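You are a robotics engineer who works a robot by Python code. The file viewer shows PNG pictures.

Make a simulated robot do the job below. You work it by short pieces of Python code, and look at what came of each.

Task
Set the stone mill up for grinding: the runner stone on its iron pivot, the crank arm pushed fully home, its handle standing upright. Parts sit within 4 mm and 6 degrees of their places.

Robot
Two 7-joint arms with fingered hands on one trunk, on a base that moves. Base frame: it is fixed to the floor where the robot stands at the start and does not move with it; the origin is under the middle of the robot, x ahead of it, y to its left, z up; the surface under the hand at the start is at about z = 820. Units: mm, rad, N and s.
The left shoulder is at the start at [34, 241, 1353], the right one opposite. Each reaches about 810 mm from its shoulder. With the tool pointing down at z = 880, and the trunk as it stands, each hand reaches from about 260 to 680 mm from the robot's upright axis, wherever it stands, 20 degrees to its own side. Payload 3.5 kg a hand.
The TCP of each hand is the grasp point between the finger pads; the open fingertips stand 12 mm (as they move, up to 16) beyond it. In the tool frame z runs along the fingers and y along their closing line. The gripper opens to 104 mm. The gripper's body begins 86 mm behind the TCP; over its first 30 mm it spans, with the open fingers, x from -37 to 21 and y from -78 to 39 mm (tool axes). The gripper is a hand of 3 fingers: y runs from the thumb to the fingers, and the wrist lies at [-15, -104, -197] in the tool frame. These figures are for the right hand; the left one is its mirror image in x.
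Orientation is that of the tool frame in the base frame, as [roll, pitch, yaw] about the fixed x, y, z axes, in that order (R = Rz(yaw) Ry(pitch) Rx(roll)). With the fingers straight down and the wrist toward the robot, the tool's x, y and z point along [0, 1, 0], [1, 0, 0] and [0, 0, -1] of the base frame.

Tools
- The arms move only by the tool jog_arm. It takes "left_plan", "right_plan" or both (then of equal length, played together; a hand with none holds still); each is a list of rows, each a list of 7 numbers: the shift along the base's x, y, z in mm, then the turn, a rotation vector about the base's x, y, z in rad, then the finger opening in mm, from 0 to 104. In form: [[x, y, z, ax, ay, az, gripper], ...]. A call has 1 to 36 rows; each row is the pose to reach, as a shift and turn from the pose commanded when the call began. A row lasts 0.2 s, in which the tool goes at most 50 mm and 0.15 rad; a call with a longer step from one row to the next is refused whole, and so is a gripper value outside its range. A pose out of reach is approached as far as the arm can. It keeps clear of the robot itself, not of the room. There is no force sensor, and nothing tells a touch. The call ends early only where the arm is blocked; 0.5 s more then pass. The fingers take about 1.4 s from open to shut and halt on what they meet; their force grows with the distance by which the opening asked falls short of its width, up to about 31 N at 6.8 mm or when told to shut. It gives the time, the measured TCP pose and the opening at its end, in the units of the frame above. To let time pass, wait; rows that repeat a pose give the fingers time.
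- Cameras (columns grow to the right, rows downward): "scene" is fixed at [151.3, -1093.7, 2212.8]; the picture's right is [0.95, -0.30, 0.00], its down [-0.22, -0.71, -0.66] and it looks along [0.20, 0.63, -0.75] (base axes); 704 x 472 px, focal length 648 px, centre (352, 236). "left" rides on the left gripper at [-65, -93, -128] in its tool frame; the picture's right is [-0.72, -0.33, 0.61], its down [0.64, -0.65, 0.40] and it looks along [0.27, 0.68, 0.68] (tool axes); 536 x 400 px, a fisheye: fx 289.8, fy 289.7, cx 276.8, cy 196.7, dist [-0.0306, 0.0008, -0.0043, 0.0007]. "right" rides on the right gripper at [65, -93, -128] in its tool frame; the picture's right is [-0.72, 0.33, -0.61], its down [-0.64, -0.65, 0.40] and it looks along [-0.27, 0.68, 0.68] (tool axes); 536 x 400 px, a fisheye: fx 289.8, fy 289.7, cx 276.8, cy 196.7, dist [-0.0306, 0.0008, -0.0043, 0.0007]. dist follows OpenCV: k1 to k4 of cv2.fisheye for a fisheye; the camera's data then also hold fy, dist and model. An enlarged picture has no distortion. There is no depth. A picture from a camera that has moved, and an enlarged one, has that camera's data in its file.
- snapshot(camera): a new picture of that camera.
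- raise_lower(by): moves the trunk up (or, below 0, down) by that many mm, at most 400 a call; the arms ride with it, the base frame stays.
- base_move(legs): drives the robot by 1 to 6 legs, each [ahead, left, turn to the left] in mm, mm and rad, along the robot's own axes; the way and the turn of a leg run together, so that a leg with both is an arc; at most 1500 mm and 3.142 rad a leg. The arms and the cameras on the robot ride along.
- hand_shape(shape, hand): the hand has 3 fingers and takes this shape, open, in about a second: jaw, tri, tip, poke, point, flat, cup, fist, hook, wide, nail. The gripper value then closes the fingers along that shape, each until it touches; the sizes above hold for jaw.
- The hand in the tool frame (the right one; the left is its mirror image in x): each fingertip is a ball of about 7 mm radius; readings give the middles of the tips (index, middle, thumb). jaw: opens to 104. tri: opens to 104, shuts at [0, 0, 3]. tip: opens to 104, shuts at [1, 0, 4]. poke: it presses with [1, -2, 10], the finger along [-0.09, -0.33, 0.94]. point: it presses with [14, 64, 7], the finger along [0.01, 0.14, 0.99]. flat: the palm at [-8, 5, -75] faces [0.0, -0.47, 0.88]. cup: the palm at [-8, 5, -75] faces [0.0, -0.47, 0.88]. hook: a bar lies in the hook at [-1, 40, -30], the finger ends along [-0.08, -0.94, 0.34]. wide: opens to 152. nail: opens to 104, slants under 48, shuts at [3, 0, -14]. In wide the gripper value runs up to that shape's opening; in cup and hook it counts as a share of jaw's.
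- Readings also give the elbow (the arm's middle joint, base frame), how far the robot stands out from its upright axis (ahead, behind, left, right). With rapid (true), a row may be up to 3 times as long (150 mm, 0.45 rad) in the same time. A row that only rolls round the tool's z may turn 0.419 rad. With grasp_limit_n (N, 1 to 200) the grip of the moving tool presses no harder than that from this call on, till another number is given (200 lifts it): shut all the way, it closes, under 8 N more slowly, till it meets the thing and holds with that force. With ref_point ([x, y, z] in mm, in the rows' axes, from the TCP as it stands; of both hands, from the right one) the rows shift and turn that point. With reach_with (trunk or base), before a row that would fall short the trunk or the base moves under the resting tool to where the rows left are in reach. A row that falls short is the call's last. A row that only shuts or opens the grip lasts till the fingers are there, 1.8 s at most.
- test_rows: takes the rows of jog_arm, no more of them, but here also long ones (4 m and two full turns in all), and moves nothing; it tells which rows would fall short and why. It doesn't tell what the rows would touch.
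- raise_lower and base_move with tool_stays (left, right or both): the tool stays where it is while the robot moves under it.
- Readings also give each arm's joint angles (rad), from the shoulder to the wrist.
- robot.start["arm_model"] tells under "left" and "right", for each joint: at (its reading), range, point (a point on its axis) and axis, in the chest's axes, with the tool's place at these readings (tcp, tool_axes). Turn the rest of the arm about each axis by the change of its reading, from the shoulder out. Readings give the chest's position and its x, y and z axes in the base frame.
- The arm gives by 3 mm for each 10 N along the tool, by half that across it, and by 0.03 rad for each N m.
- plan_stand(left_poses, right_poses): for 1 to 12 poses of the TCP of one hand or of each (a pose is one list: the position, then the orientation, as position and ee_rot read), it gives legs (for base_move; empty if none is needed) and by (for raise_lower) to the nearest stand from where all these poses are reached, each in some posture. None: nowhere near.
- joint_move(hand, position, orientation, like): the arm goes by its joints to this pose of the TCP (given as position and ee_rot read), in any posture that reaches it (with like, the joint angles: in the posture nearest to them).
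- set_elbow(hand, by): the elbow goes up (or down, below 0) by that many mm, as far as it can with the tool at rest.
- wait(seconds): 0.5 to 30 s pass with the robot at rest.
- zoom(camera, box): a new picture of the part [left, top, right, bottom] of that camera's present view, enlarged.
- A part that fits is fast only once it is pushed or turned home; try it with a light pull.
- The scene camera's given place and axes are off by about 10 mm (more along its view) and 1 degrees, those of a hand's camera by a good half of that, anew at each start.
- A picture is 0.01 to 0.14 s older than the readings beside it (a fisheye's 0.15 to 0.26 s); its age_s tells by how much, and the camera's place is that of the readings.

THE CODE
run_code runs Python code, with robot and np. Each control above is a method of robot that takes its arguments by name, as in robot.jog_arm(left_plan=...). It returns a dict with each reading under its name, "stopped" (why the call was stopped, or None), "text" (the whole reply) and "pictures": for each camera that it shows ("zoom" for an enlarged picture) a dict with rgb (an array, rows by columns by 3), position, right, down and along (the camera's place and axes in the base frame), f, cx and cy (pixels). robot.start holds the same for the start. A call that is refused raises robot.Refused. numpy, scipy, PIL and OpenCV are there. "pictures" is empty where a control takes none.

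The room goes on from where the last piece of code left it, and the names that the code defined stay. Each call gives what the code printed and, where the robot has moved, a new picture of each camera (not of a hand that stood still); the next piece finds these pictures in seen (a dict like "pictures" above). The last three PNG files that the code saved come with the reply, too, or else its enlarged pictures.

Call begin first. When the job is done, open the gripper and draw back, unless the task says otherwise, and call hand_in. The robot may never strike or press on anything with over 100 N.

Request:
begin()

```text
The code runs in /workdir/runs/start0.
time: 0.0
left_position: [420.2, 160.5, 1105.8]
left_ee_rot: [-3.141, 0.0, 1.571]
left_finger_gap: 103.6
left_shape: jaw
left_fingertips: [[-6.1, 58.0, 2.6], [11.5, 58.9, 3.5], [0.0, -59.0, 2.5]]
left_joint angles: [0.396, 0.086, -0.305, 2.292, -0.009, -1.991, 0.312]
left_elbow: [162.0, 258.1, 1080.4]
right_position: [475.7, -308.0, 1164.1]
right_ee_rot: [-3.141, -0.001, 1.573]
right_finger_gap: 103.8
right_shape: jaw
right_fingertips: [[5.4, 58.0, 3.8], [-10.7, 58.9, 3.9], [0.3, -59.2, 1.6]]
right_joint angles: [0.675, 0.799, -0.284, 2.065, 0.764, -1.717, 0.545]
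right_elbow: [184.3, -453.4, 1193.7]
trunk travel left (down, up): [-448.0, 306.0]
robot x, y, heading: [-0.8, -1.2, 0.0]
stands out: [552.0, 240.0, 318.0, 528.0]
chest position: [13.3, -0.0, 1353.4]
chest axes: [[0.9992, 0.0, -0.0398], [0.0, 1.0, 0.0], [0.0398, 0.0, 0.9992]]
at 0 s; pictures: scene, right, left
```

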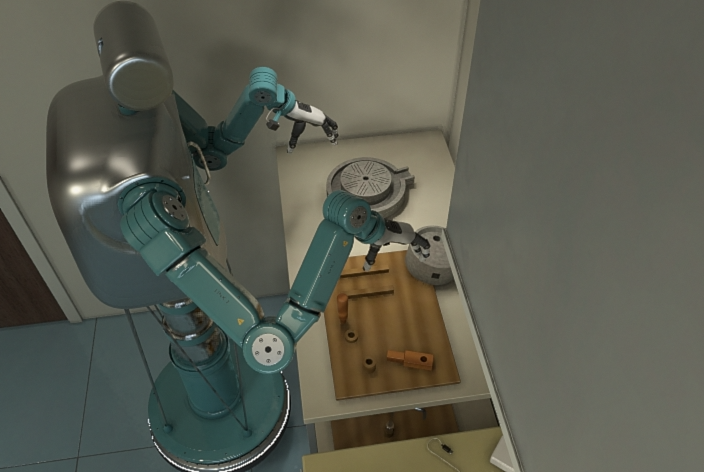

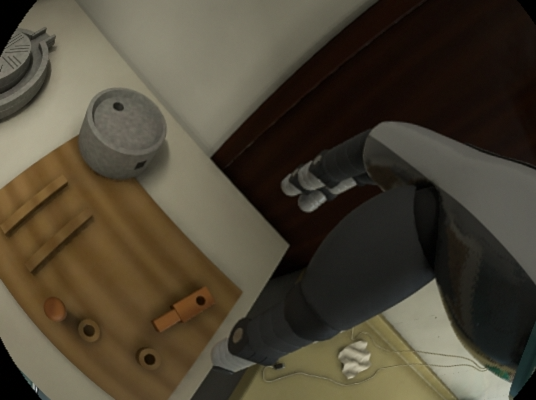

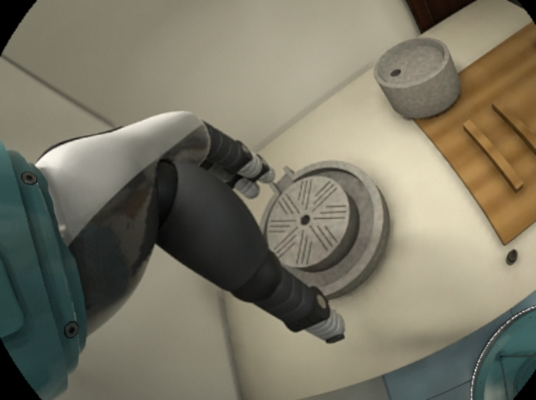

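```python
from PIL import Image
import os
print(robot.start.keys())
for k,v in robot.start['pictures'].items():
    print(k,{a:b for a,b in v.items() if a!='rgb'})
print(robot.start['arm_model'])
a=robot.zoom(camera='scene',box=[310,140,470,260])
b=robot.zoom(camera='scene',box=[310,220,490,340])
c=robot.zoom(camera='scene',box=[310,290,480,410])
```

```text
dict_keys(['stopped', 'text', 'time', 'left_position', 'left_ee_rot', 'left_finger_gap', 'left_shape', 'left_fingertips', 'left_joint angles', 'left_elbow', 'right_position', 'right_ee_rot', 'right_finger_gap', 'right_shape', 'right_fingertips', 'right_joint angles', 'right_elbow', 'trunk travel left (down, up)', 'robot x, y, heading', 'stands out', 'chest position', 'chest axes', 'pictures', 'arm_model'])
scene {'position': array([  151.3, -1093.7,  2212.8]), 'right': array([ 0.9539, -0.3001,  0.    ]), 'down': array([-0.2242, -0.7126, -0.6648]), 'along': array([ 0.1995,  0.6341, -0.7471]), 'f': 648.4, 'cx': 352.0, 'cy': 236.0, 'age_s': 0.11}
right {'position': array([ 381.6, -242.1, 1291. ]), 'right': array([ 0.3277, -0.7186,  0.6134]), 'down': array([-0.6525, -0.6417, -0.4031]), 'along': array([ 0.6832, -0.2682, -0.6791]), 'f': 289.8, 'cx': 276.8, 'cy': 196.7, 'fy': 289.7, 'dist': array([-0.0306,  0.0008, -0.0043,  0.0007]), 'model': 'fisheye', 'age_s': 0.173}
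left {'position': array([ 325.5,   95.2, 1233.1]), 'right': array([-0.3256, -0.719 , -0.614 ]), 'down': array([-0.6526,  0.6408, -0.4043]), 'along': array([ 0.6842,  0.269 , -0.6779]), 'f': 289.8, 'cx': 276.8, 'cy': 196.7, 'fy': 289.7, 'dist': array([-0.0306,  0.0008, -0.0043,  0.0007]), 'model': 'fisheye', 'age_s': 0.254}
{'left': {'at': [0.39706, 0.085, -0.30561, 2.29179, -0.00855, -1.99142, 0.31311], 'range': [[-1.15192, 2.96706], [-0.40143, 2.56563], [-2.56563, 2.56563], [0.03491, 2.51327], [-2.86234, 2.86234], [-2.00713, 2.00713], [-3.00197, 3.00197]], 'point': [[20.0, 173.5, 0.0], [20.0, 240.5, 0.0], [54.9, 248.2, -83.1], [161.8, 257.5, -267.2], [223.8, 228.6, -203.4], [302.1, 175.4, -39.4], [336.9, 175.4, -82.0]], 'axis': [[0.0, -1.0, 0.0], [0.9222, 0.0, 0.3867], [-0.3853, -0.085, 0.9189], [-0.2461, -0.9502, -0.1911], [-0.4137, 0.2812, -0.8659], [-0.2386, -0.9513, -0.195], [-0.6331, 0.0001, 0.7741]], 'slides': [False, False, False, False, False, False, False], 'tcp': [414.3, 160.3, -232.4], 'tool_axes': [[0.0001, 1.0, 0.0], [0.9992, -0.0001, 0.0398], [0.0398, 0.0, -0.9992]]}, 'right': {'at': [0.67597, 0.79919, -0.28431, 2.06542, 0.76533, -1.71723, 0.54367], 'range': [[-1.15192, 2.96706], [-0.40143, 2.56563], [-2.56563, 2.56563], [0.03491, 2.51327], [-2.86234, 2.86234], [-2.00713, 2.00713], [-3.00197, 3.00197]], 'point': [[20.0, -173.5, 0.0], [20.0, -240.5, 0.0], [59.5, -305.4, -49.2], [176.7, -451.1, -151.3], [249.8, -420.9, -101.2], [356.3, -323.9, 21.6], [391.1, -323.9, -20.9]], 'axis': [[0.0, -1.0, 0.0], [-0.7801, 0.0, -0.6257], [0.4363, -0.7168, -0.5439], [-0.2117, -0.6693, 0.7122], [0.5626, 0.5124, 0.6488], [0.4009, -0.8554, 0.328], [0.6332, 0.0, -0.774]], 'slides': [False, False, False, False, False, False, False], 'tcp': [468.5, -308.8, -171.3], 'tool_axes':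 [[-0.0006, 1.0, -0.0005], [0.9992, 0.0006, 0.0399], [0.0399, -0.0004, -0.9992]]}}
at 0 s; pictures: 002_zoom.png, 003_zoom.png, 004_zoom.png
```

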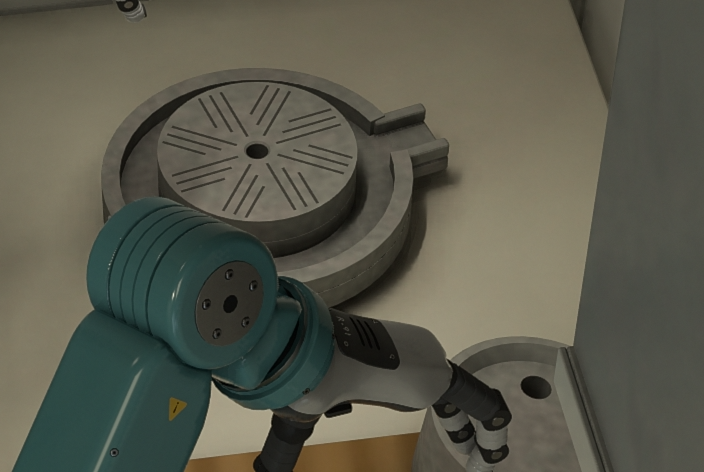

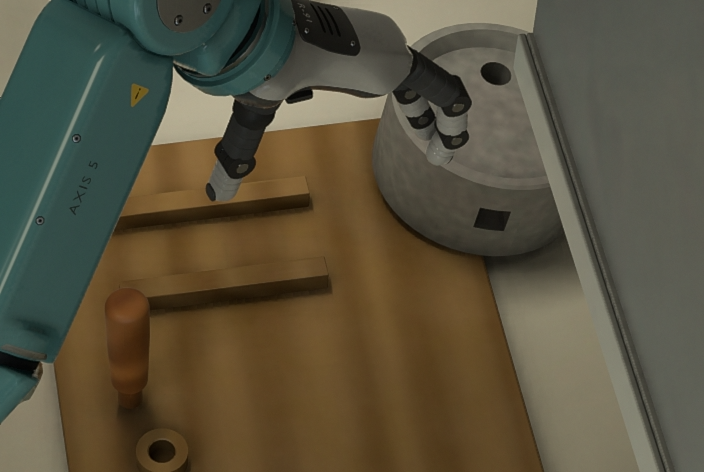

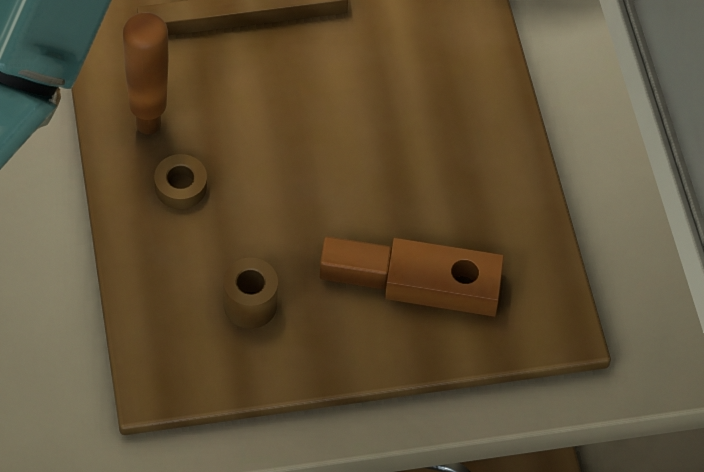

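```python
a=robot.zoom(camera='left',box=[470,220,536,290])
b=robot.zoom(camera='left',box=[360,20,490,130])
c=robot.zoom(camera='right',box=[20,250,240,400])
for x in (a,b,c): print({k:v for k,v in x['pictures']['zoom'].items() if k!='rgb'}, x['pictures']['zoom']['rgb'].shape)
```

```text
{'position': array([ 325.5,   95.2, 1233.1]), 'right': array([-0.3256, -0.719 , -0.614 ]), 'down': array([-0.6526,  0.6408, -0.4043]), 'along': array([ 0.6842,  0.269 , -0.6779]), 'f': 887.3, 'cx': -714.6, 'cy': -0.4, 'age_s': 0.254} (536, 536, 3)
{'position': array([ 325.5,   95.2, 1233.1]), 'right': array([-0.3256, -0.719 , -0.614 ]), 'down': array([-0.6526,  0.6408, -0.4043]), 'along': array([ 0.6842,  0.269 , -0.6779]), 'f': 619.5, 'cx': -187.5, 'cy': 642.6, 'age_s': 0.254} (536, 536, 3)
{'position': array([ 381.6, -242.1, 1291. ]), 'right': array([ 0.3277, -0.7186,  0.6134]), 'down': array([-0.6525, -0.6417, -0.4031]), 'along': array([ 0.6832, -0.2682, -0.6791]), 'f': 266.0, 'cx': 570.2, 'cy': -34.6, 'age_s': 0.173} (536, 536, 3)
at 0 s; pictures: 005_zoom.png, 006_zoom.png, 007_zoom.png
```

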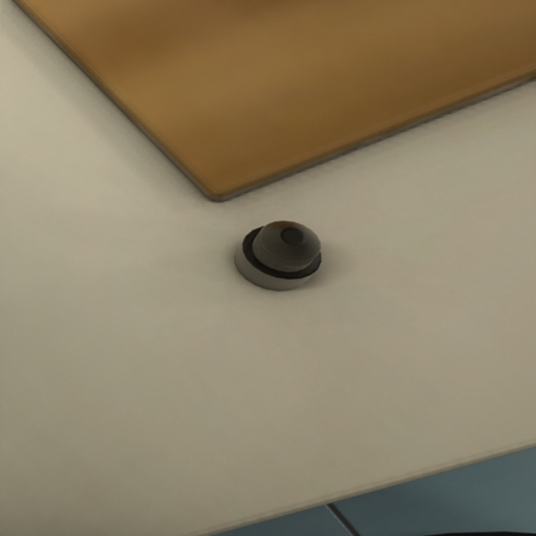

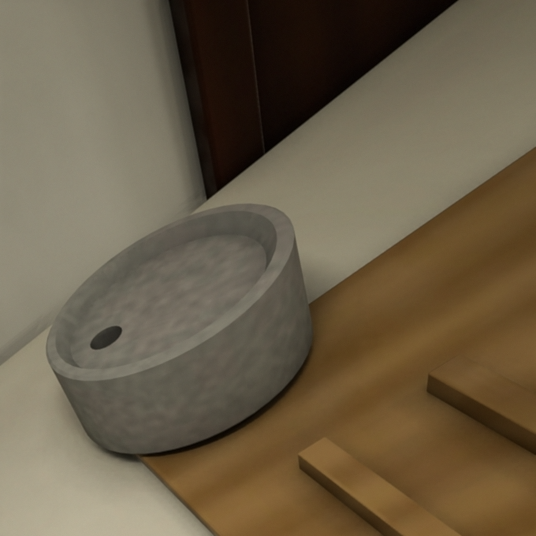

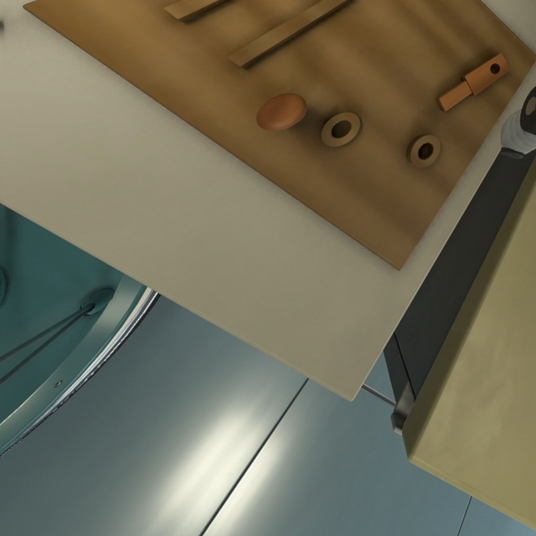

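```python
import cv2
from scipy.spatial.transform import Rotation as Rot
np.set_printoptions(precision=3,suppress=True,linewidth=150)
def ray(c,u,v):
    if c.get('model')=='fisheye':
        K=np.array([[c['f'],0,c['cx']],[0,c['fy'],c['cy']],[0,0,1]])
        xd=(u-c['cx'])/c['f']; yd=(v-c['cy'])/c['fy']
        rd=np.hypot(xd,yd); th=rd
        k=c['dist']
        for i in range(20):
            t2=th*th
            g=th*(1+k[0]*t2+k[1]*t2**2+k[2]*t2**3+k[3]*t2**4)-rd
            dg=1+3*k[0]*t2+5*k[1]*t2**2+7*k[2]*t2**3+9*k[3]*t2**4
            th-=g/dg
        s=np.sin(th)/max(rd,1e-9)
        d=np.array([xd*s,yd*s,np.cos(th)])
    else:
        d=np.array([(u-c['cx'])/c['f'],(v-c['cy'])/c['f'],1.0])
    d=d[0]*np.array(c['right'])+d[1]*np.array(c['down'])+d[2]*np.array(c['along'])
    return np.array(c['position'],float),d/np.linalg.norm(d)
def onz(c,u,v,z):
    o,d=ray(c,u,v); return o+d*(z-o[2])/d[2]
def proj(c,P):
    P=np.atleast_2d(P)-np.array(c['position'])
    x=P@np.array(c['right']);y=P@np.array(c['down']);z=P@np.array(c['along'])
    if c.get('model')=='fisheye':
        r=np.hypot(x,y); th=np.arctan2(r,z);k=c['dist'];t2=th*th
        td=th*(1+k[0]*t2+k[1]*t2**2+k[2]*t2**3+k[3]*t2**4)
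        s=td/np.maximum(r,1e-9)
        return np.stack([c['cx']+c['f']*x*s,c['cy']+c['fy']*y*s],-1)
    return np.stack([c['cx']+c['f']*x/z,c['cy']+c['f']*y/z],-1)
def tri(obs):
    A=np.zeros((3,3));b=np.zeros(3);rs=[]
    for c,u,v in obs:
        o,d=ray(c,u,v);M=np.eye(3)-np.outer(d,d);A+=M;b+=M@o;rs.append((o,M))
    p=np.linalg.solve(A,b)
    return p,[round(float(np.linalg.norm(M@(p-o))),1) for o,M in rs]
S0=robot.start['pictures']
sc,rc,lc=S0['scene'],S0['right'],S0['left']
print('bed hole',tri([(sc,366,178),(lc,305,220)]))
print('feed hole',tri([(sc,436.5,238.5),(lc,395.5,72.5),(rc,118.5,106)]))
print('socket',tri([(sc,436,275.5),(rc,141,165)]))
print('arm hole',tri([(sc,422.3,359),(rc,201,300)]))
print('ring1',tri([(sc,352.5,335),(rc,89,330)]))
print('ring2',tri([(sc,369.5,361.5),(rc,149,358)]))
print('handle top',tri([(sc,343,296),(rc,54,309)]))
print('pivot',onz(lc,512,258,825))
print('board corner',onz(lc,504,245,825),onz(sc,336,399,825),onz(sc,460,382,825),onz(rc,241,291,825))
print('table corners',onz(sc,277,145,820),onz(sc,442,131,820),onz(sc,301,419,820),onz(rc,289,245,820))
```

```text
bed hole (array([597.887, 210.768, 901.914]), [12.9, 12.9])
feed hole (array([696.986, -65.028, 903.061]), [17.0, 7.7, 14.5])
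socket (array([ 669.894, -154.282,  856.962]), [14.4, 14.4])
arm hole (array([ 540.036, -375.497,  862.948]), [13.2, 13.2])
ring1 (array([ 398.15 , -258.954,  871.045]), [16.3, 16.3])
ring2 (array([ 413.528, -347.272,  877.562]), [15.1, 15.1])
handle top (array([ 389.64 , -215.425,  980.142]), [15.1, 15.1])
pivot [360.692  -1.037 825.   ]
board corner [382.914  -3.372 825.   ] [ 332.854 -391.823  825.   ] [ 627.783 -438.083  825.   ] [ 599.323 -447.028  825.   ]
table corners [408.277 544.138 820.   ] [953.315 448.079 820.   ] [ 242.483 -413.362  820.   ] [ 765.21  -507.958  820.   ]
at 0 s; pictures: none, as the robot has not moved
```

```python
def Rof(rpy): return Rot.from_euler('xyz',rpy).as_matrix()
def rpyof(R): return Rot.from_matrix(R).as_euler('xyz')
def Rv(v): return Rot.from_rotvec(v).as_matrix()
Rz=lambda a:Rv([0,0,a]); Ry=lambda a:Rv([0,a,0]); Rx=lambda a:Rv([a,0,0])
D=np.pi/180
RD=np.array([[0,1,0],[1,0,0],[0,0,-1.]])
st=dict(robot.start)
cmd={h:[np.array(st[h+'_position'],float),Rof(st[h+'_ee_rot']),104.0] for h in('left','right')}
def upd(r):
    global st
    st.update({k:v for k,v in r.items() if k not in('pictures',)})
    return r
def sync(h=None):
    for k in ([h] if h else ['left','right']):
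        cmd[k][0]=np.array(st[k+'_position'],float);cmd[k][1]=Rof(st[k+'_ee_rot'])
def pose(h): return np.array(st[h+'_position'],float),Rof(st[h+'_ee_rot'])
def rows_to(h,wps,step=30,rstep=0.1,n=None):
    p0,R0,g0=cmd[h]; p,R,g=p0,R0,g0; rows=[]
    for w in wps:
        p1=p if w[0] is None else np.array(w[0],float); R1=R if w[1] is None else w[1]; g1=g if (len(w)<3 or w[2] is None) else w[2]
        rv=Rot.from_matrix(R1@R.T).as_rotvec()
        m=n or max(1,int(np.ceil(np.linalg.norm(p1-p)/step-1e-9)),int(np.ceil(np.linalg.norm(rv)/rstep-1e-9)))
        for i in range(1,m+1):
            s=i/m; rows.append((p+(p1-p)*s,Rv(rv*s)@R,g1))
        p,R,g=p1,R1,g1
    return rows
def rel(h,rows):
    p0,R0,_=cmd[h]
    return [[*map(float,p-p0),*map(float,Rot.from_matrix(R@R0.T).as_rotvec()),float(g)] for p,R,g in rows]
def show(h):
    p,R=pose(h)
    print(h,'pos',p,'err',p-cmd[h][0],'roterr',Rot.from_matrix(R@cmd[h][1].T).as_rotvec()/D,'gap',st[h+'_finger_gap'],'q',st[h+'_joint angles'],'elb',st[h+'_elbow'])
def play(plans,quiet=False,**kw):
    N=max(len(v) for v in plans.values())
    plans={h:v+[v[-1]]*(N-len(v)) for h,v in plans.items()}
    for i in range(0,N,36):
        args={h+'_plan':rel(h,v[i:i+36]) for h,v in plans.items()}
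        r=upd(robot.jog_arm(**args,**kw))
        for h,v in plans.items(): cmd[h]=list(v[i:i+36][-1])
        if r['stopped']:
            print('STOPPED',r['stopped']); print(r['text'])
            for h in plans: show(h); sync(h)
            return r
    if not quiet:
        for h in plans: show(h)
    return r
def move(h,p=None,R=None,g=None,step=30,rstep=0.1,quiet=False,**kw):
    return play({h:rows_to(h,[(p,R,g)],step,rstep)},quiet=quiet,**kw)
def test(h,wps):
    rows=rows_to(h,wps,n=1)
    r=robot.test_rows(**{h+'_plan':rel(h,rows)}); print(r['text']); return r
r=move('right',[430,-308,1200],Ry(-45*D)@RD)
print(r['text'])
```

```text
right pos [ 443.8 -309.7 1191.6] err [13.8 -1.7 -8.4] roterr [ 0.108 11.047  0.08 ] gap 103.8 q [-0.007, 0.833, 0.103, 2.51, 0.344, -1.161, 0.651] elb [54.3, -469.1, 1149.5]
time: 1.6
left_position: [419.8, 160.5, 1105.9]
left_ee_rot: [-3.141, 0.0, 1.571]
left_finger_gap: 103.6
left_shape: jaw
left_fingertips: [[-6.1, 58.0, 2.6], [11.5, 58.9, 3.5], [0.0, -59.0, 2.5]]
left_joint angles: [0.396, 0.086, -0.305, 2.292, -0.007, -1.991, 0.312]
left_elbow: [166.0, 257.9, 1079.4]
right_position: [443.8, -309.7, 1191.6]
right_ee_rot: [2.549, -0.002, 1.572]
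right_finger_gap: 103.8
right_shape: jaw
right_fingertips: [[5.4, 58.0, 3.8], [-10.7, 58.9, 3.9], [0.3, -59.2, 1.6]]
right_joint angles: [-0.007, 0.833, 0.103, 2.51, 0.344, -1.161, 0.651]
right_elbow: [54.3, -469.1, 1149.5]
right hand out of reach, approached as far as the arm can: row 7 (row 7: joint 4 at its end (1 is at the shoulder); short by 9.0 mm and 0.105 rad)
right joints allow a turn about the tool's z of: [0.0, -4.712]
trunk travel left (down, up): [-448.0, 306.0]
robot x, y, heading: [-0.8, -1.2, 0.0]
stands out: [503.0, 240.0, 318.0, 543.0]
chest position: [12.9, -0.0, 1353.4]
chest axes: [[0.9992, 0.0, -0.0394], [0.0, 1.0, 0.0], [0.0394, 0.0, 0.9992]]
at 2 s; pictures: scene, right
```

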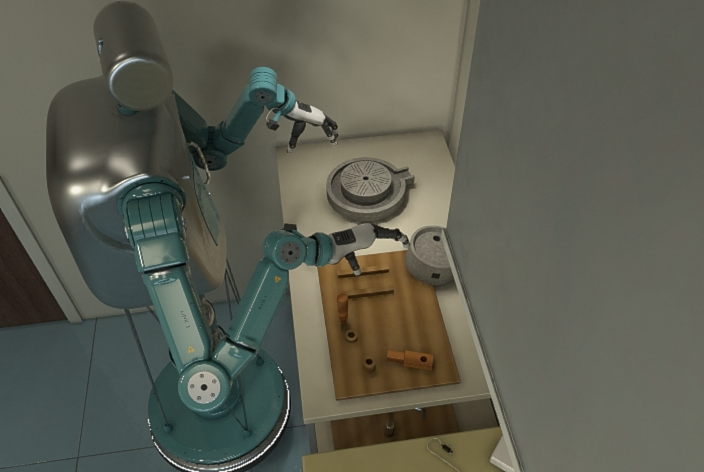

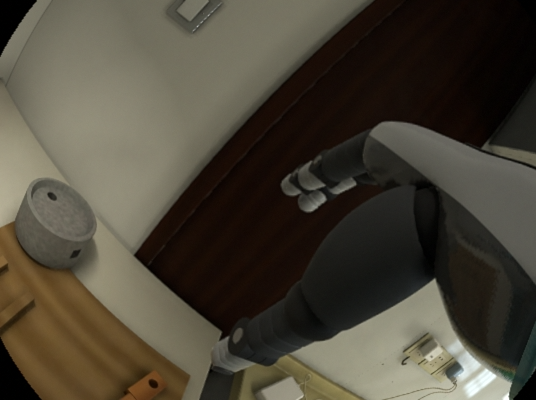

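```python
sync('right')
print(tri([(seen['scene'],447,228),(seen['right'],483,148)]))
for z in (1300,1400,1500): print(onz(seen['scene'],447,228,z),onz(seen['scene'],520,470,z))
views=[]
def keep(name,c):
    views.append((name,c)); Image.fromarray(c['rgb']).save(f'/tmp/{name}.png'); return c
V={}
V['r0']=rc;V['l0']=lc;V['r1']=seen['right']
test('right',[([430,-250,1050],RD)])
test('right',[([400,-250,1050],Ry(30*D)@RD)])
test('right',[([400,-100,1000],Rz(20*D)@RD)])
test('left',[([330,50,1000],Rz(-40*D)@RD)])
```

```text
(array([ 529.337, -433.292, 1392.037]), [3.9, 3.9])
[ 573.824 -353.818 1300.   ] [ 489.542 -817.021 1300.   ]
[ 527.535 -434.874 1400.   ] [ 452.486 -847.332 1400.   ]
[ 481.246 -515.931 1500.   ] [ 415.431 -877.643 1500.   ]
every row is in reach
right fingertips at the last pose, as now bent (base frame): [[487.0, -244.0, 1045.0], [488.0, -261.0, 1045.0], [370.0, -250.0, 1047.0]]
every row is in reach
right fingertips at the last pose, as now bent (base frame): [[448.0, -244.0, 1017.0], [448.0, -261.0, 1016.0], [347.0, -250.0, 1077.0]]
every row is in reach
right fingertips at the last pose, as now bent (base frame): [[452.0, -75.0, 995.0], [459.0, -90.0, 995.0], [344.0, -120.0, 997.0]]
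every row is in reach
left fingertips at the last pose, as now bent (base frame): [[369.0, 8.0, 996.0], [381.0, 20.0, 995.0], [284.0, 88.0, 997.0]]
at 2 s; pictures: scene
```

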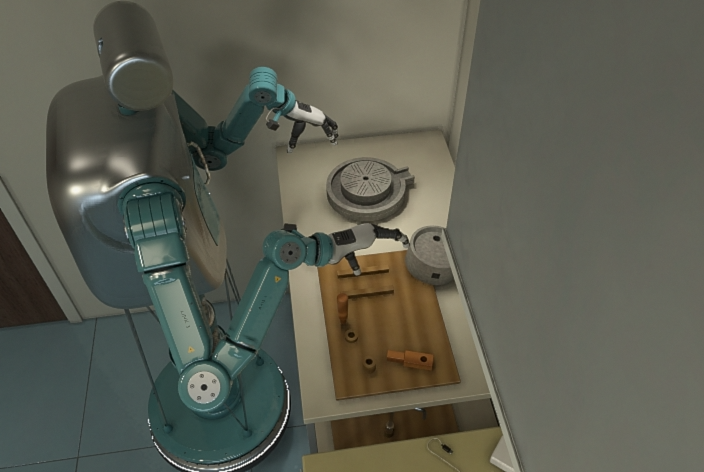

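```python
def snap(h,name):
    r=robot.snapshot(camera=h); c=r['pictures'][h]; c['hand']=h; c['tp'],c['tR']=pose(h); V[name]=c
    return c
def zm(h,box,name=None):
    r=robot.zoom(camera=h,box=[int(round(x)) for x in box]); c=r['pictures']['zoom']; c['hand']=h
    if h!='scene': c['tp'],c['tR']=pose(h)
    if name: V[name]=c
    return c
def zat(h,P,half,name=None):
    c=robot.snapshot(camera=h)['pictures'][h]
    u,v=proj(c,P)[0]; H,W=c['rgb'].shape[:2]
    u=np.clip(u,half,W-half);v=np.clip(v,half,H-half)
    return zm(h,[u-half,v-half,u+half,v+half],name)
r=play({'right':rows_to('right',[([470,-200,1040],RD)]),'left':rows_to('left',[([420,160,1060],Ry(0*D)@RD)])})
robot.wait(seconds=0.5)
snap('right','r2');snap('left','l2')
zat('right',[690,-80,880],70,'r2run')
zat('left',[360,0,840],35,'l2piv')
zat('left',[600,210,880],80,'l2bed')
```

```text
right pos [ 467.5 -200.8 1039.3] err [-2.5 -0.8 -0.7] roterr [ 0.     0.091 -0.218] gap 103.8 q [0.457, 0.497, -0.492, 2.049, 0.307, -1.597, 0.63] elb [166.8, -376.1, 1114.7]
left pos [ 419.6  160.9 1058.6] err [-0.4  0.9 -1.4] roterr [-0.     0.034  0.012] gap 103.6 q [0.309, 0.215, -0.389, 2.246, 0.045, -1.817, 0.45] elb [138.5, 291.9, 1075.8]
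at 4 s; pictures: scene, right, left, 020_zoom.png, 022_zoom.png, 024_zoom.png
```

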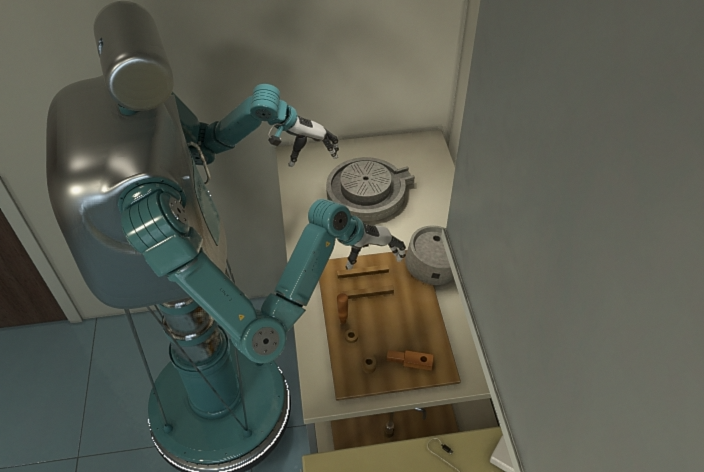

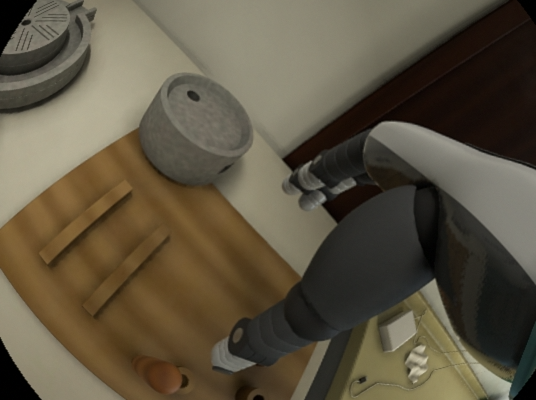

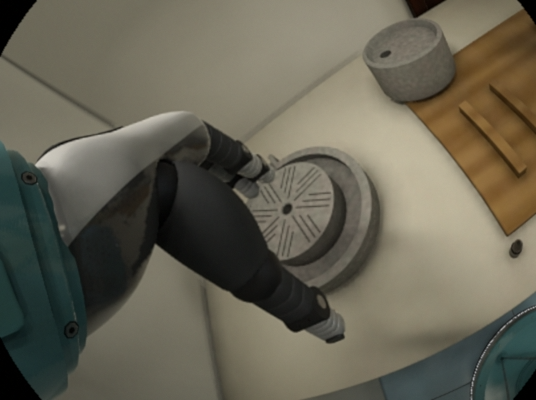

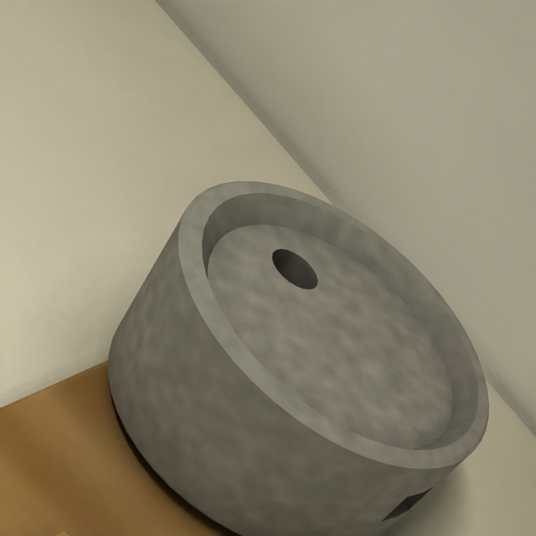

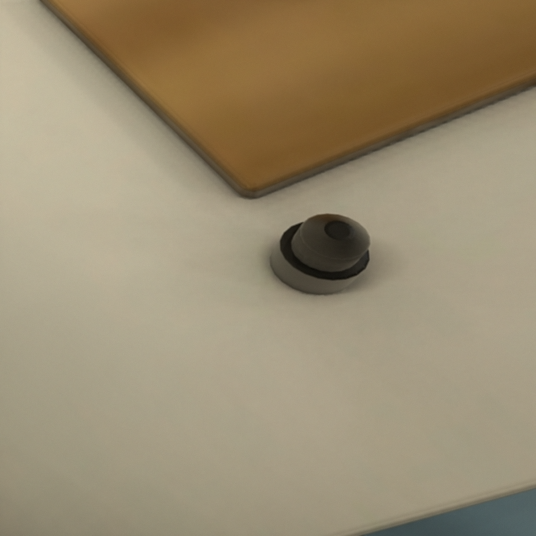

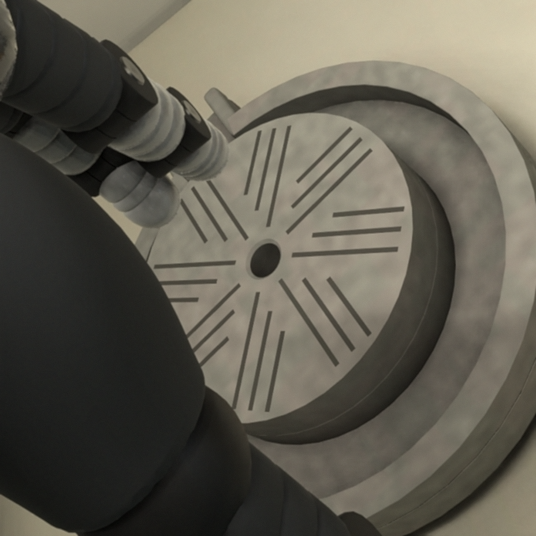

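```python
def look(c,P,span,size=600,up=(0,0,1)):
    o=np.array(c['position']);a=np.array(P)-o;dist=np.linalg.norm(a);a/=dist
    rt=np.cross(a,up);rt/=np.linalg.norm(rt);dn=np.cross(a,rt)
    f=size*dist/span
    uu,vv=np.meshgrid(np.arange(size),np.arange(size))
    d=a+((uu-size/2)/f)[...,None]*rt+((vv-size/2)/f)[...,None]*dn
    uv=proj(c,o+d.reshape(-1,3)*100).reshape(size,size,2).astype(np.float32)
    im=cv2.remap(c['rgb'],uv[...,0],uv[...,1],cv2.INTER_CUBIC)
    return dict(rgb=im,position=o,right=rt,down=dn,along=a,f=f,cx=size/2,cy=size/2)
def ortho(c,ctr,span,size=600):
    # picture up = +x, picture left = +y
    s=span/size
    uu,vv=np.meshgrid(np.arange(size),np.arange(size))
    P=np.stack([ctr[0]-(vv-size/2)*s,ctr[1]-(uu-size/2)*s,np.full(uu.shape,ctr[2],float)],-1)
    uv=proj(c,P.reshape(-1,3)).reshape(size,size,2).astype(np.float32)
    return cv2.remap(c['rgb'],uv[...,0],uv[...,1],cv2.INTER_CUBIC)
cnt=[0]
def save(*ims,gain=1.0):
    ims=[i['rgb'] if isinstance(i,dict) else i for i in ims]
    H=max(i.shape[0] for i in ims)
    im=np.hstack([np.pad(i,((0,H-i.shape[0]),(0,0),(0,0))) for i in ims])
    if gain!=1: im=(255*(im/255.)**(1/gain)).astype(np.uint8)
    cnt[0]+=1; Image.fromarray(im).save(f'o{cnt[0]:03d}.png')
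test('left',[([400,150,1000],Rz(-70*D)@RD)])
r=move('left',[400,130,990],Rz(-70*D)@RD)
robot.wait(seconds=0.5)
snap('left','l3')
c=zat('left',[360,0,840],35,'l3piv')
save(look(c,[360,0,840],80),gain=1.4)
```

```text
every row is in reach
left fingertips at the last pose, as now bent (base frame): [[413.0, 93.0, 996.0], [429.0, 98.0, 995.0], [379.0, 205.0, 997.0]]
left pos [399.7 129.1 989.1] err [-0.3 -0.9 -0.9] roterr [-0.213 -0.016 -0.061] gap 103.6 q [0.365, 0.471, -0.436, 1.913, 0.979, -1.428, -0.592] elb [144.8, 369.7, 1102.6]
at 8 s; pictures: scene, left, o001.png
```

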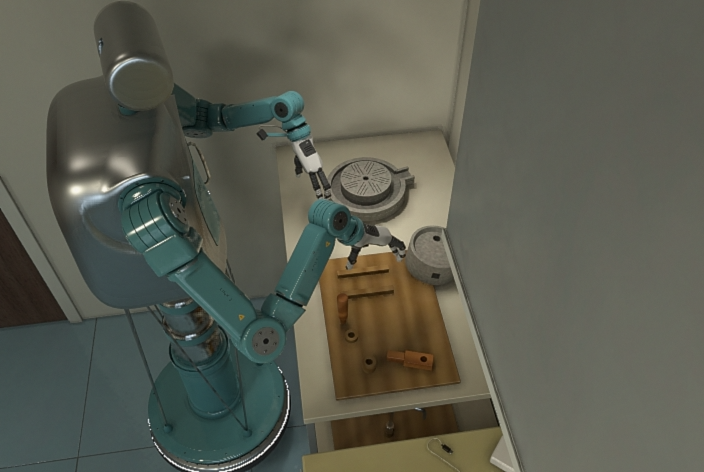

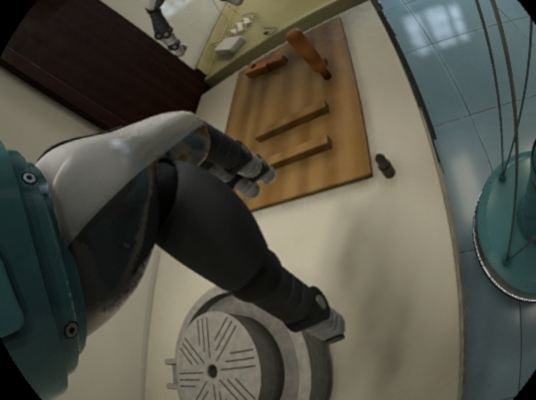

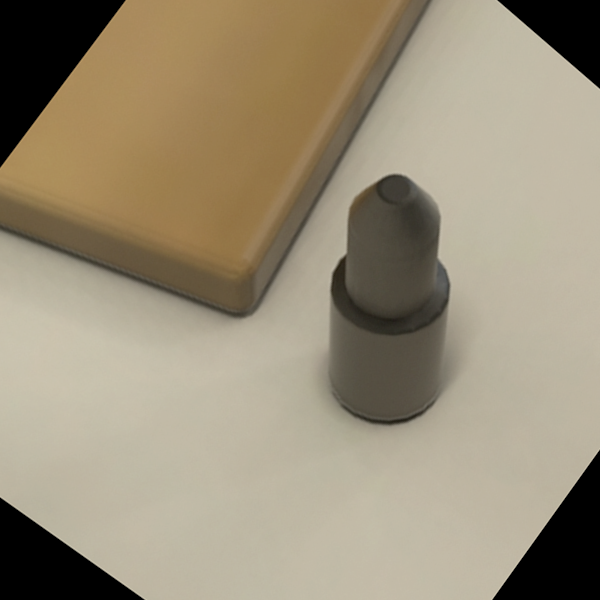

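```python
c=zat('left',[600,210,880],75,'l3bed')
print('bed',tri([(V['l0'],305,220),(V['l2bed'],265,260),(V['l3'],213,371),(V['r2'],26,22)]))
print('bed L only',tri([(V['l0'],305,220),(V['l2bed'],265,260),(V['l3'],213,371)]))
print('feed',tri([(V['l0'],395.5,72.5),(V['r0'],118.5,106),(V['r2run'],295,269),(V['l2'],385.5,54)]))
lk=look(V['l3piv'],[360,0,840],80)
print('piv tip',tri([(lk,394,187),(V['l2piv'],337,229)]))
print('board corner',tri([(lk,247,312),(V['l2piv'],248,196)]))
save(ortho(V['l2bed'],[600,205,890],260),ortho(V['l3bed'],[600,205,890],260))
save(ortho(V['r2run'],[680,-90,900],220),ortho(V['l2'],[680,-90,900],220))
```

```text
bed (array([567.538, 199.927, 910.269]), [7.3, 5.6, 8.7, 4.9])
bed L only (array([596.359, 206.512, 881.222]), [3.4, 2.5, 5.8])
feed (array([675.451, -65.838, 912.199]), [4.4, 1.5, 4.8, 1.8])
piv tip (array([353.69 ,   1.297, 869.469]), [6.0, 6.0])
board corner (array([375.036,  -4.137, 827.655]), [6.0, 6.0])
at 8 s; pictures: o002.png, o003.png
```

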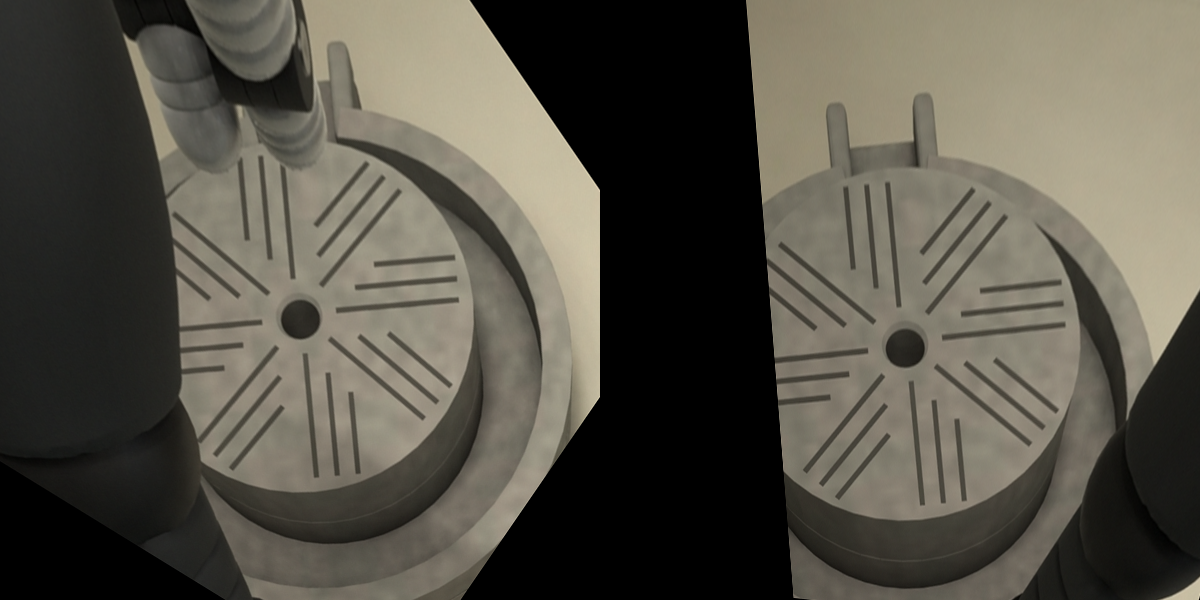

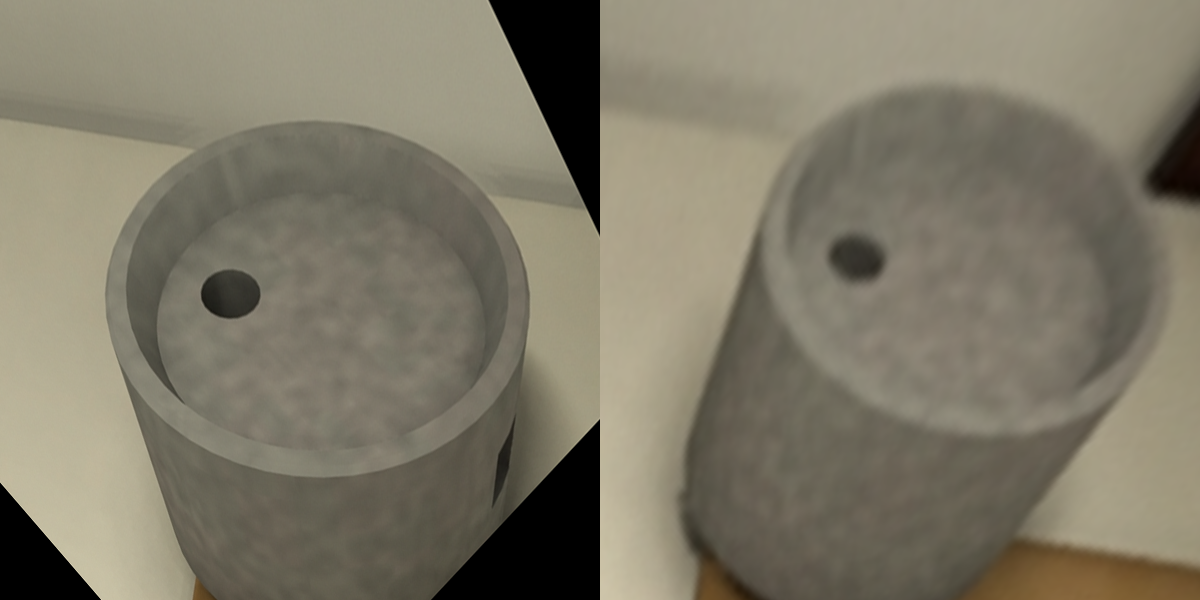

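```python
print('left wall',onz(sc,85,319,0),onz(sc,280,294,0))
BED=np.array([595,200,888.])
def calview(h,name,p,R,half=70):
    r=move(h,p,R,step=40,rstep=0.12)
    upd(robot.wait(seconds=0.6))
    c=snap(h,name)
    uv=proj(c,BED)[0]; dist=np.linalg.norm(BED-c['position'])
    z=zat(h,BED,max(45,290*85/dist),name+'bed')
    print(name,uv,dist)
    return ortho(z,BED,200,400)
ims=[]
ims.append(calview('left','l4',[450,290,1000],RD))
ims.append(calview('left','l5',[520,250,1000],Rz(35*D)@RD))
ims.append(calview('left','l6',[500,330,1000],Rz(-25*D)@RD))
save(*ims)
```

```text
left wall [-438.99   678.397    0.   ] [353.005 562.487   0.   ]
left pos [448.8 290.2 998.7] err [-1.2  0.2 -1.3] roterr [-0.458  0.034 -0.103] gap 103.6 q [0.157, 0.44, -0.079, 2.039, 0.34, -1.447, 0.264] elb [93.7, 365.8, 1084.5]
l4 [352.366 131.915] 339.97571972127656
left pos [518.3 249.  999.5] err [-1.7 -1.  -0.5] roterr [ 0.367  0.075 -0.21 ] gap 103.6 q [0.464, 0.208, -0.333, 1.721, -0.182, -1.653, 0.853] elb [179.7, 292.4, 1092.1]
l5 [409.629 198.288] 272.12381373191147
left pos [499.7 329.4 999.9] err [-0.3 -0.6 -0.1] roterr [-0.166 -0.086  0.203] gap 103.6 q [0.377, 0.672, -0.175, 1.663, 0.876, -1.236, -0.234] elb [140.2, 425.3, 1135.9]
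l6 [346.052 141.846] 335.4266984007088
at 16 s; pictures: scene, left, o004.png
```

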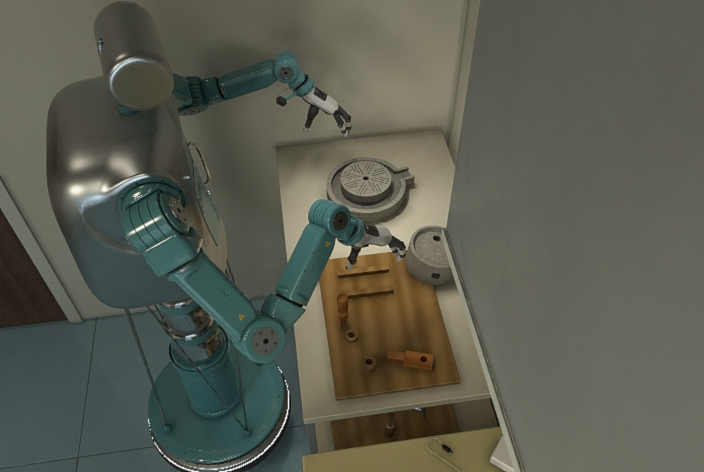

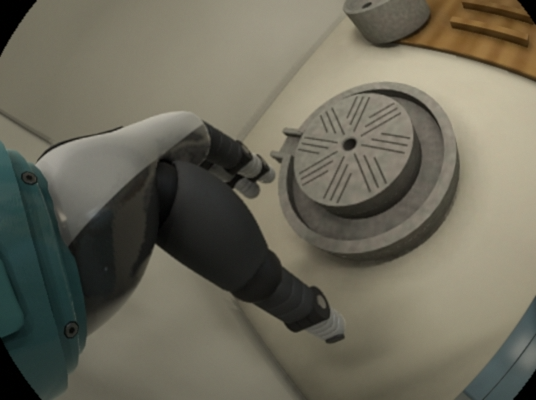

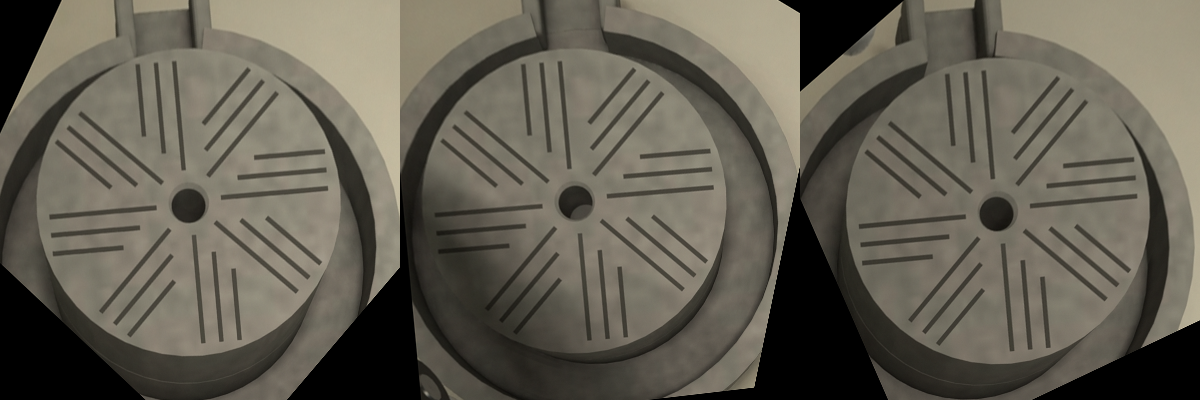

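```python
ims=[]
ims.append(calview('left','l7',[520,280,1020],Ry(-20*D)@RD))
ims.append(calview('left','l8',[520,150,1000],Rz(60*D)@RD))
ims.append(calview('left','l9',[500,230,1000],Rx(20*D)@Rz(15*D)@RD))
save(*ims)
ims=[]
ims.append(calview('left','l10',[480,230,1000],Rx(-20*D)@Rz(15*D)@RD))
move('left',[400,330,1060],RD)
ims.append(calview('right','r3',[480,0,1020],Rz(30*D)@RD))
ims.append(calview('right','r4',[560,10,1030],Rz(60*D)@RD))
save(*ims)
```

```text
left pos [ 518.8  280.2 1018.9] err [-1.2  0.2 -1.1] roterr [-0.172  0.027  0.012] gap 103.6 q [0.155, 0.387, -0.106, 1.955, 0.187, -1.033, 0.276] elb [94.4, 348.2, 1078.3]
l7 [417.025 221.779] 303.3214136852194
left pos [520.1 149.7 999. ] err [ 0.1 -0.3 -1. ] roterr [ 0.022 -0.145  0.287] gap 103.6 q [0.632, -0.075, -0.508, 1.407, -0.454, -1.894, 1.361] elb [222.9, 205.7, 1117.9]
l8 [348.817 195.088] 297.6680197804259
left pos [499.2 229.7 999.5] err [-0.8 -0.3 -0.5] roterr [-0.153 -0.024 -0.37 ] gap 103.6 q [0.539, 0.367, -0.709, 1.787, -0.169, -1.693, 0.738] elb [188.9, 332.8, 1111.6]
l9 [380.426 160.479] 282.09776674053984
left pos [480.  229.2 999.3] err [ 0.  -0.8 -0.7] roterr [-0.233 -0.084 -0.485] gap 103.6 q [0.274, 0.476, -0.23, 1.92, 0.463, -1.363, 0.749] elb [125.6, 371.1, 1097.6]
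l10 [320.736 189.846] 323.30037117207274
left pos [ 398.3  329.1 1057.2] err [-1.7 -0.9 -2.8] roterr [-0.114 -0.206  0.126] gap 103.6 q [0.038, 0.85, -0.023, 2.278, 0.63, -1.442, 0.529] elb [62.1, 463.8, 1154.6]
right pos [ 481.6   -1.6 1020.9] err [ 1.6 -1.6  0.9] roterr [-0.252  0.092  0.149] gap 103.8 q [0.707, 0.185, -0.855, 1.703, 0.389, -1.393, 0.415] elb [235.0, -276.2, 1127.8]
r3 [201.088 107.807] 395.11145263077356
right pos [ 560.3    9.3 1028. ] err [ 0.3 -0.7 -2. ] roterr [-0.257  0.081  0.287] gap 103.8 q [0.993, 0.084, -0.82, 1.087, 0.942, -1.171, -0.412] elb [293.1, -244.6, 1194.8]
r4 [221.9   142.107] 384.47478460882195
at 32 s; pictures: scene, right, left, o005.png, o006.png
```

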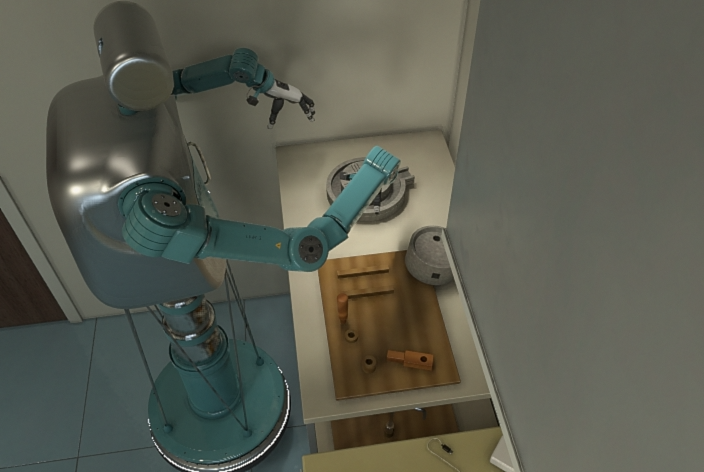

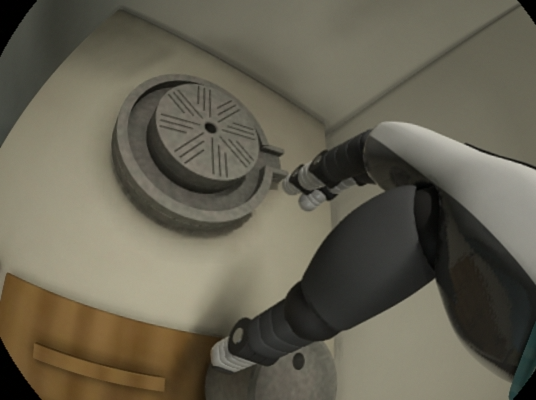

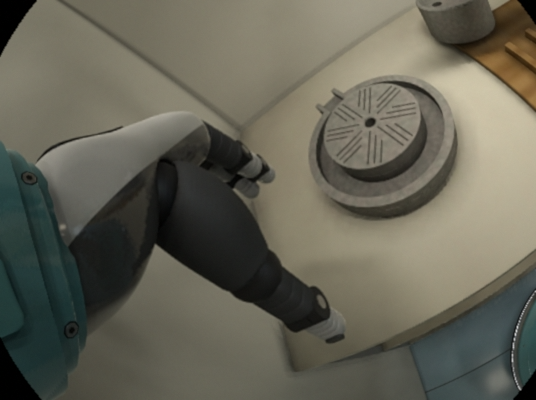

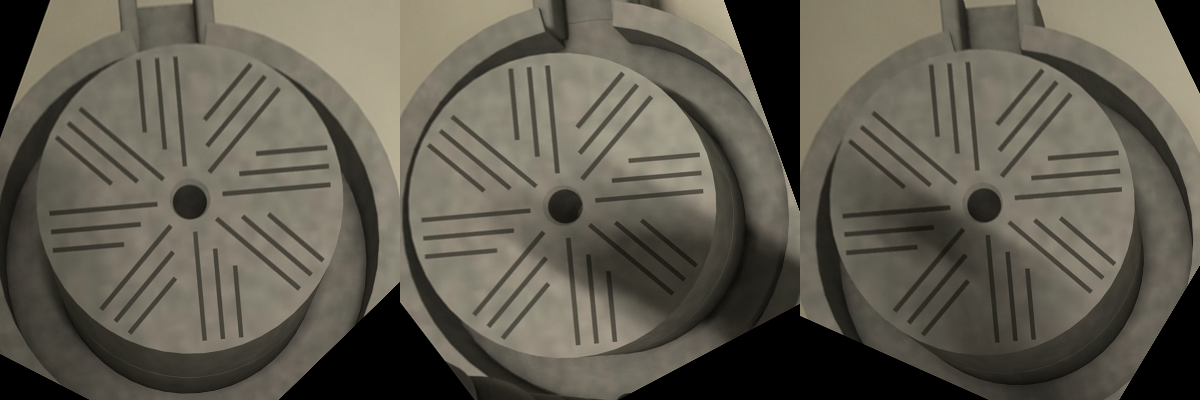

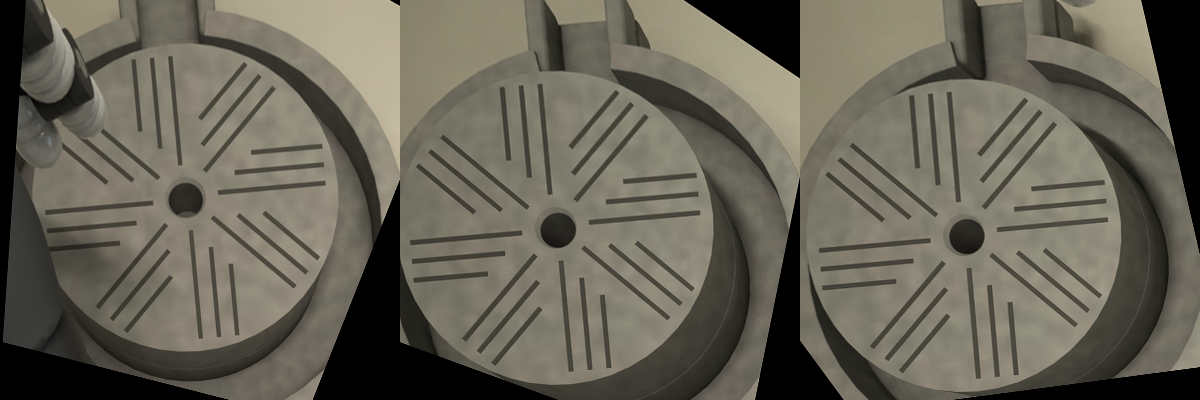

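```python
ims=[]
ims.append(calview('right','r5',[510,100,1000],Rz(20*D)@RD))
ims.append(calview('right','r6',[520,130,1000],Rz(-15*D)@RD))
ims.append(calview('right','r7',[540,110,1010],Ry(-20*D)@Rz(10*D)@RD))
save(*ims)
ims=[]
ims.append(calview('right','r8',[540,120,1000],Rx(20*D)@Rz(30*D)@RD))
ims.append(calview('right','r9',[560,110,990],Rz(70*D)@RD))
ims.append(calview('right','r10',[440,80,990],Rx(15*D)@Rz(0*D)@RD))
save(*ims)
```

```text
right pos [510.3 101.5 998.2] err [ 0.3  1.5 -1.8] roterr [-0.247  0.008 -0.336] gap 103.8 q [0.908, -0.101, -1.103, 1.236, 0.279, -1.265, 0.771] elb [267.8, -186.9, 1168.8]
r5 [204.308 160.51 ] 315.1727938766289
right pos [519.9 130.1 997.6] err [-0.1  0.1 -2.4] roterr [0.083 0.31  0.057] gap 103.8 q [1.15, -0.408, -1.421, 0.717, 0.401, -1.374, 1.484] elb [275.5, -95.8, 1238.2]
r6 [157.702 180.938] 281.19041591064234
right pos [ 540.9  108.1 1009.7] err [ 0.9 -1.9 -0.3] roterr [-0.198 -0.057 -0.17 ] gap 103.8 q [1.143, -0.091, -1.634, 1.229, 0.122, -1.215, 1.461] elb [297.2, -181.8, 1214.3]
r7 [134.673 209.906] 285.61537073483976
right pos [538.9 119.3 998.4] err [-1.1 -0.7 -1.6] roterr [-0.393  0.236 -0.089] gap 104.0 q [1.201, 0.084, -1.592, 1.148, 0.792, -0.562, 0.955] elb [312.2, -234.1, 1229.9]
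r8 [217.539 231.999] 309.57197870608377
right pos [558.9 107.6 989.2] err [-1.1 -2.4 -0.8] roterr [-0.14   0.051 -0.087] gap 104.0 q [1.262, -0.344, -1.239, 0.202, 1.571, -0.873, -0.908] elb [296.2, -112.9, 1263.6]
r9 [250.047 208.021] 304.76500783390475
right pos [440.1  80.6 988.3] err [ 0.1  0.6 -1.7] roterr [ 0.069 -0.033 -0.169] gap 104.0 q [1.009, 0.162, -1.492, 1.672, 0.335, -1.332, 1.639] elb [284.3, -261.6, 1182.5]
r10 [199.902 134.83 ] 357.88083212153185
at 47 s; pictures: scene, right, o007.png, o008.png
```

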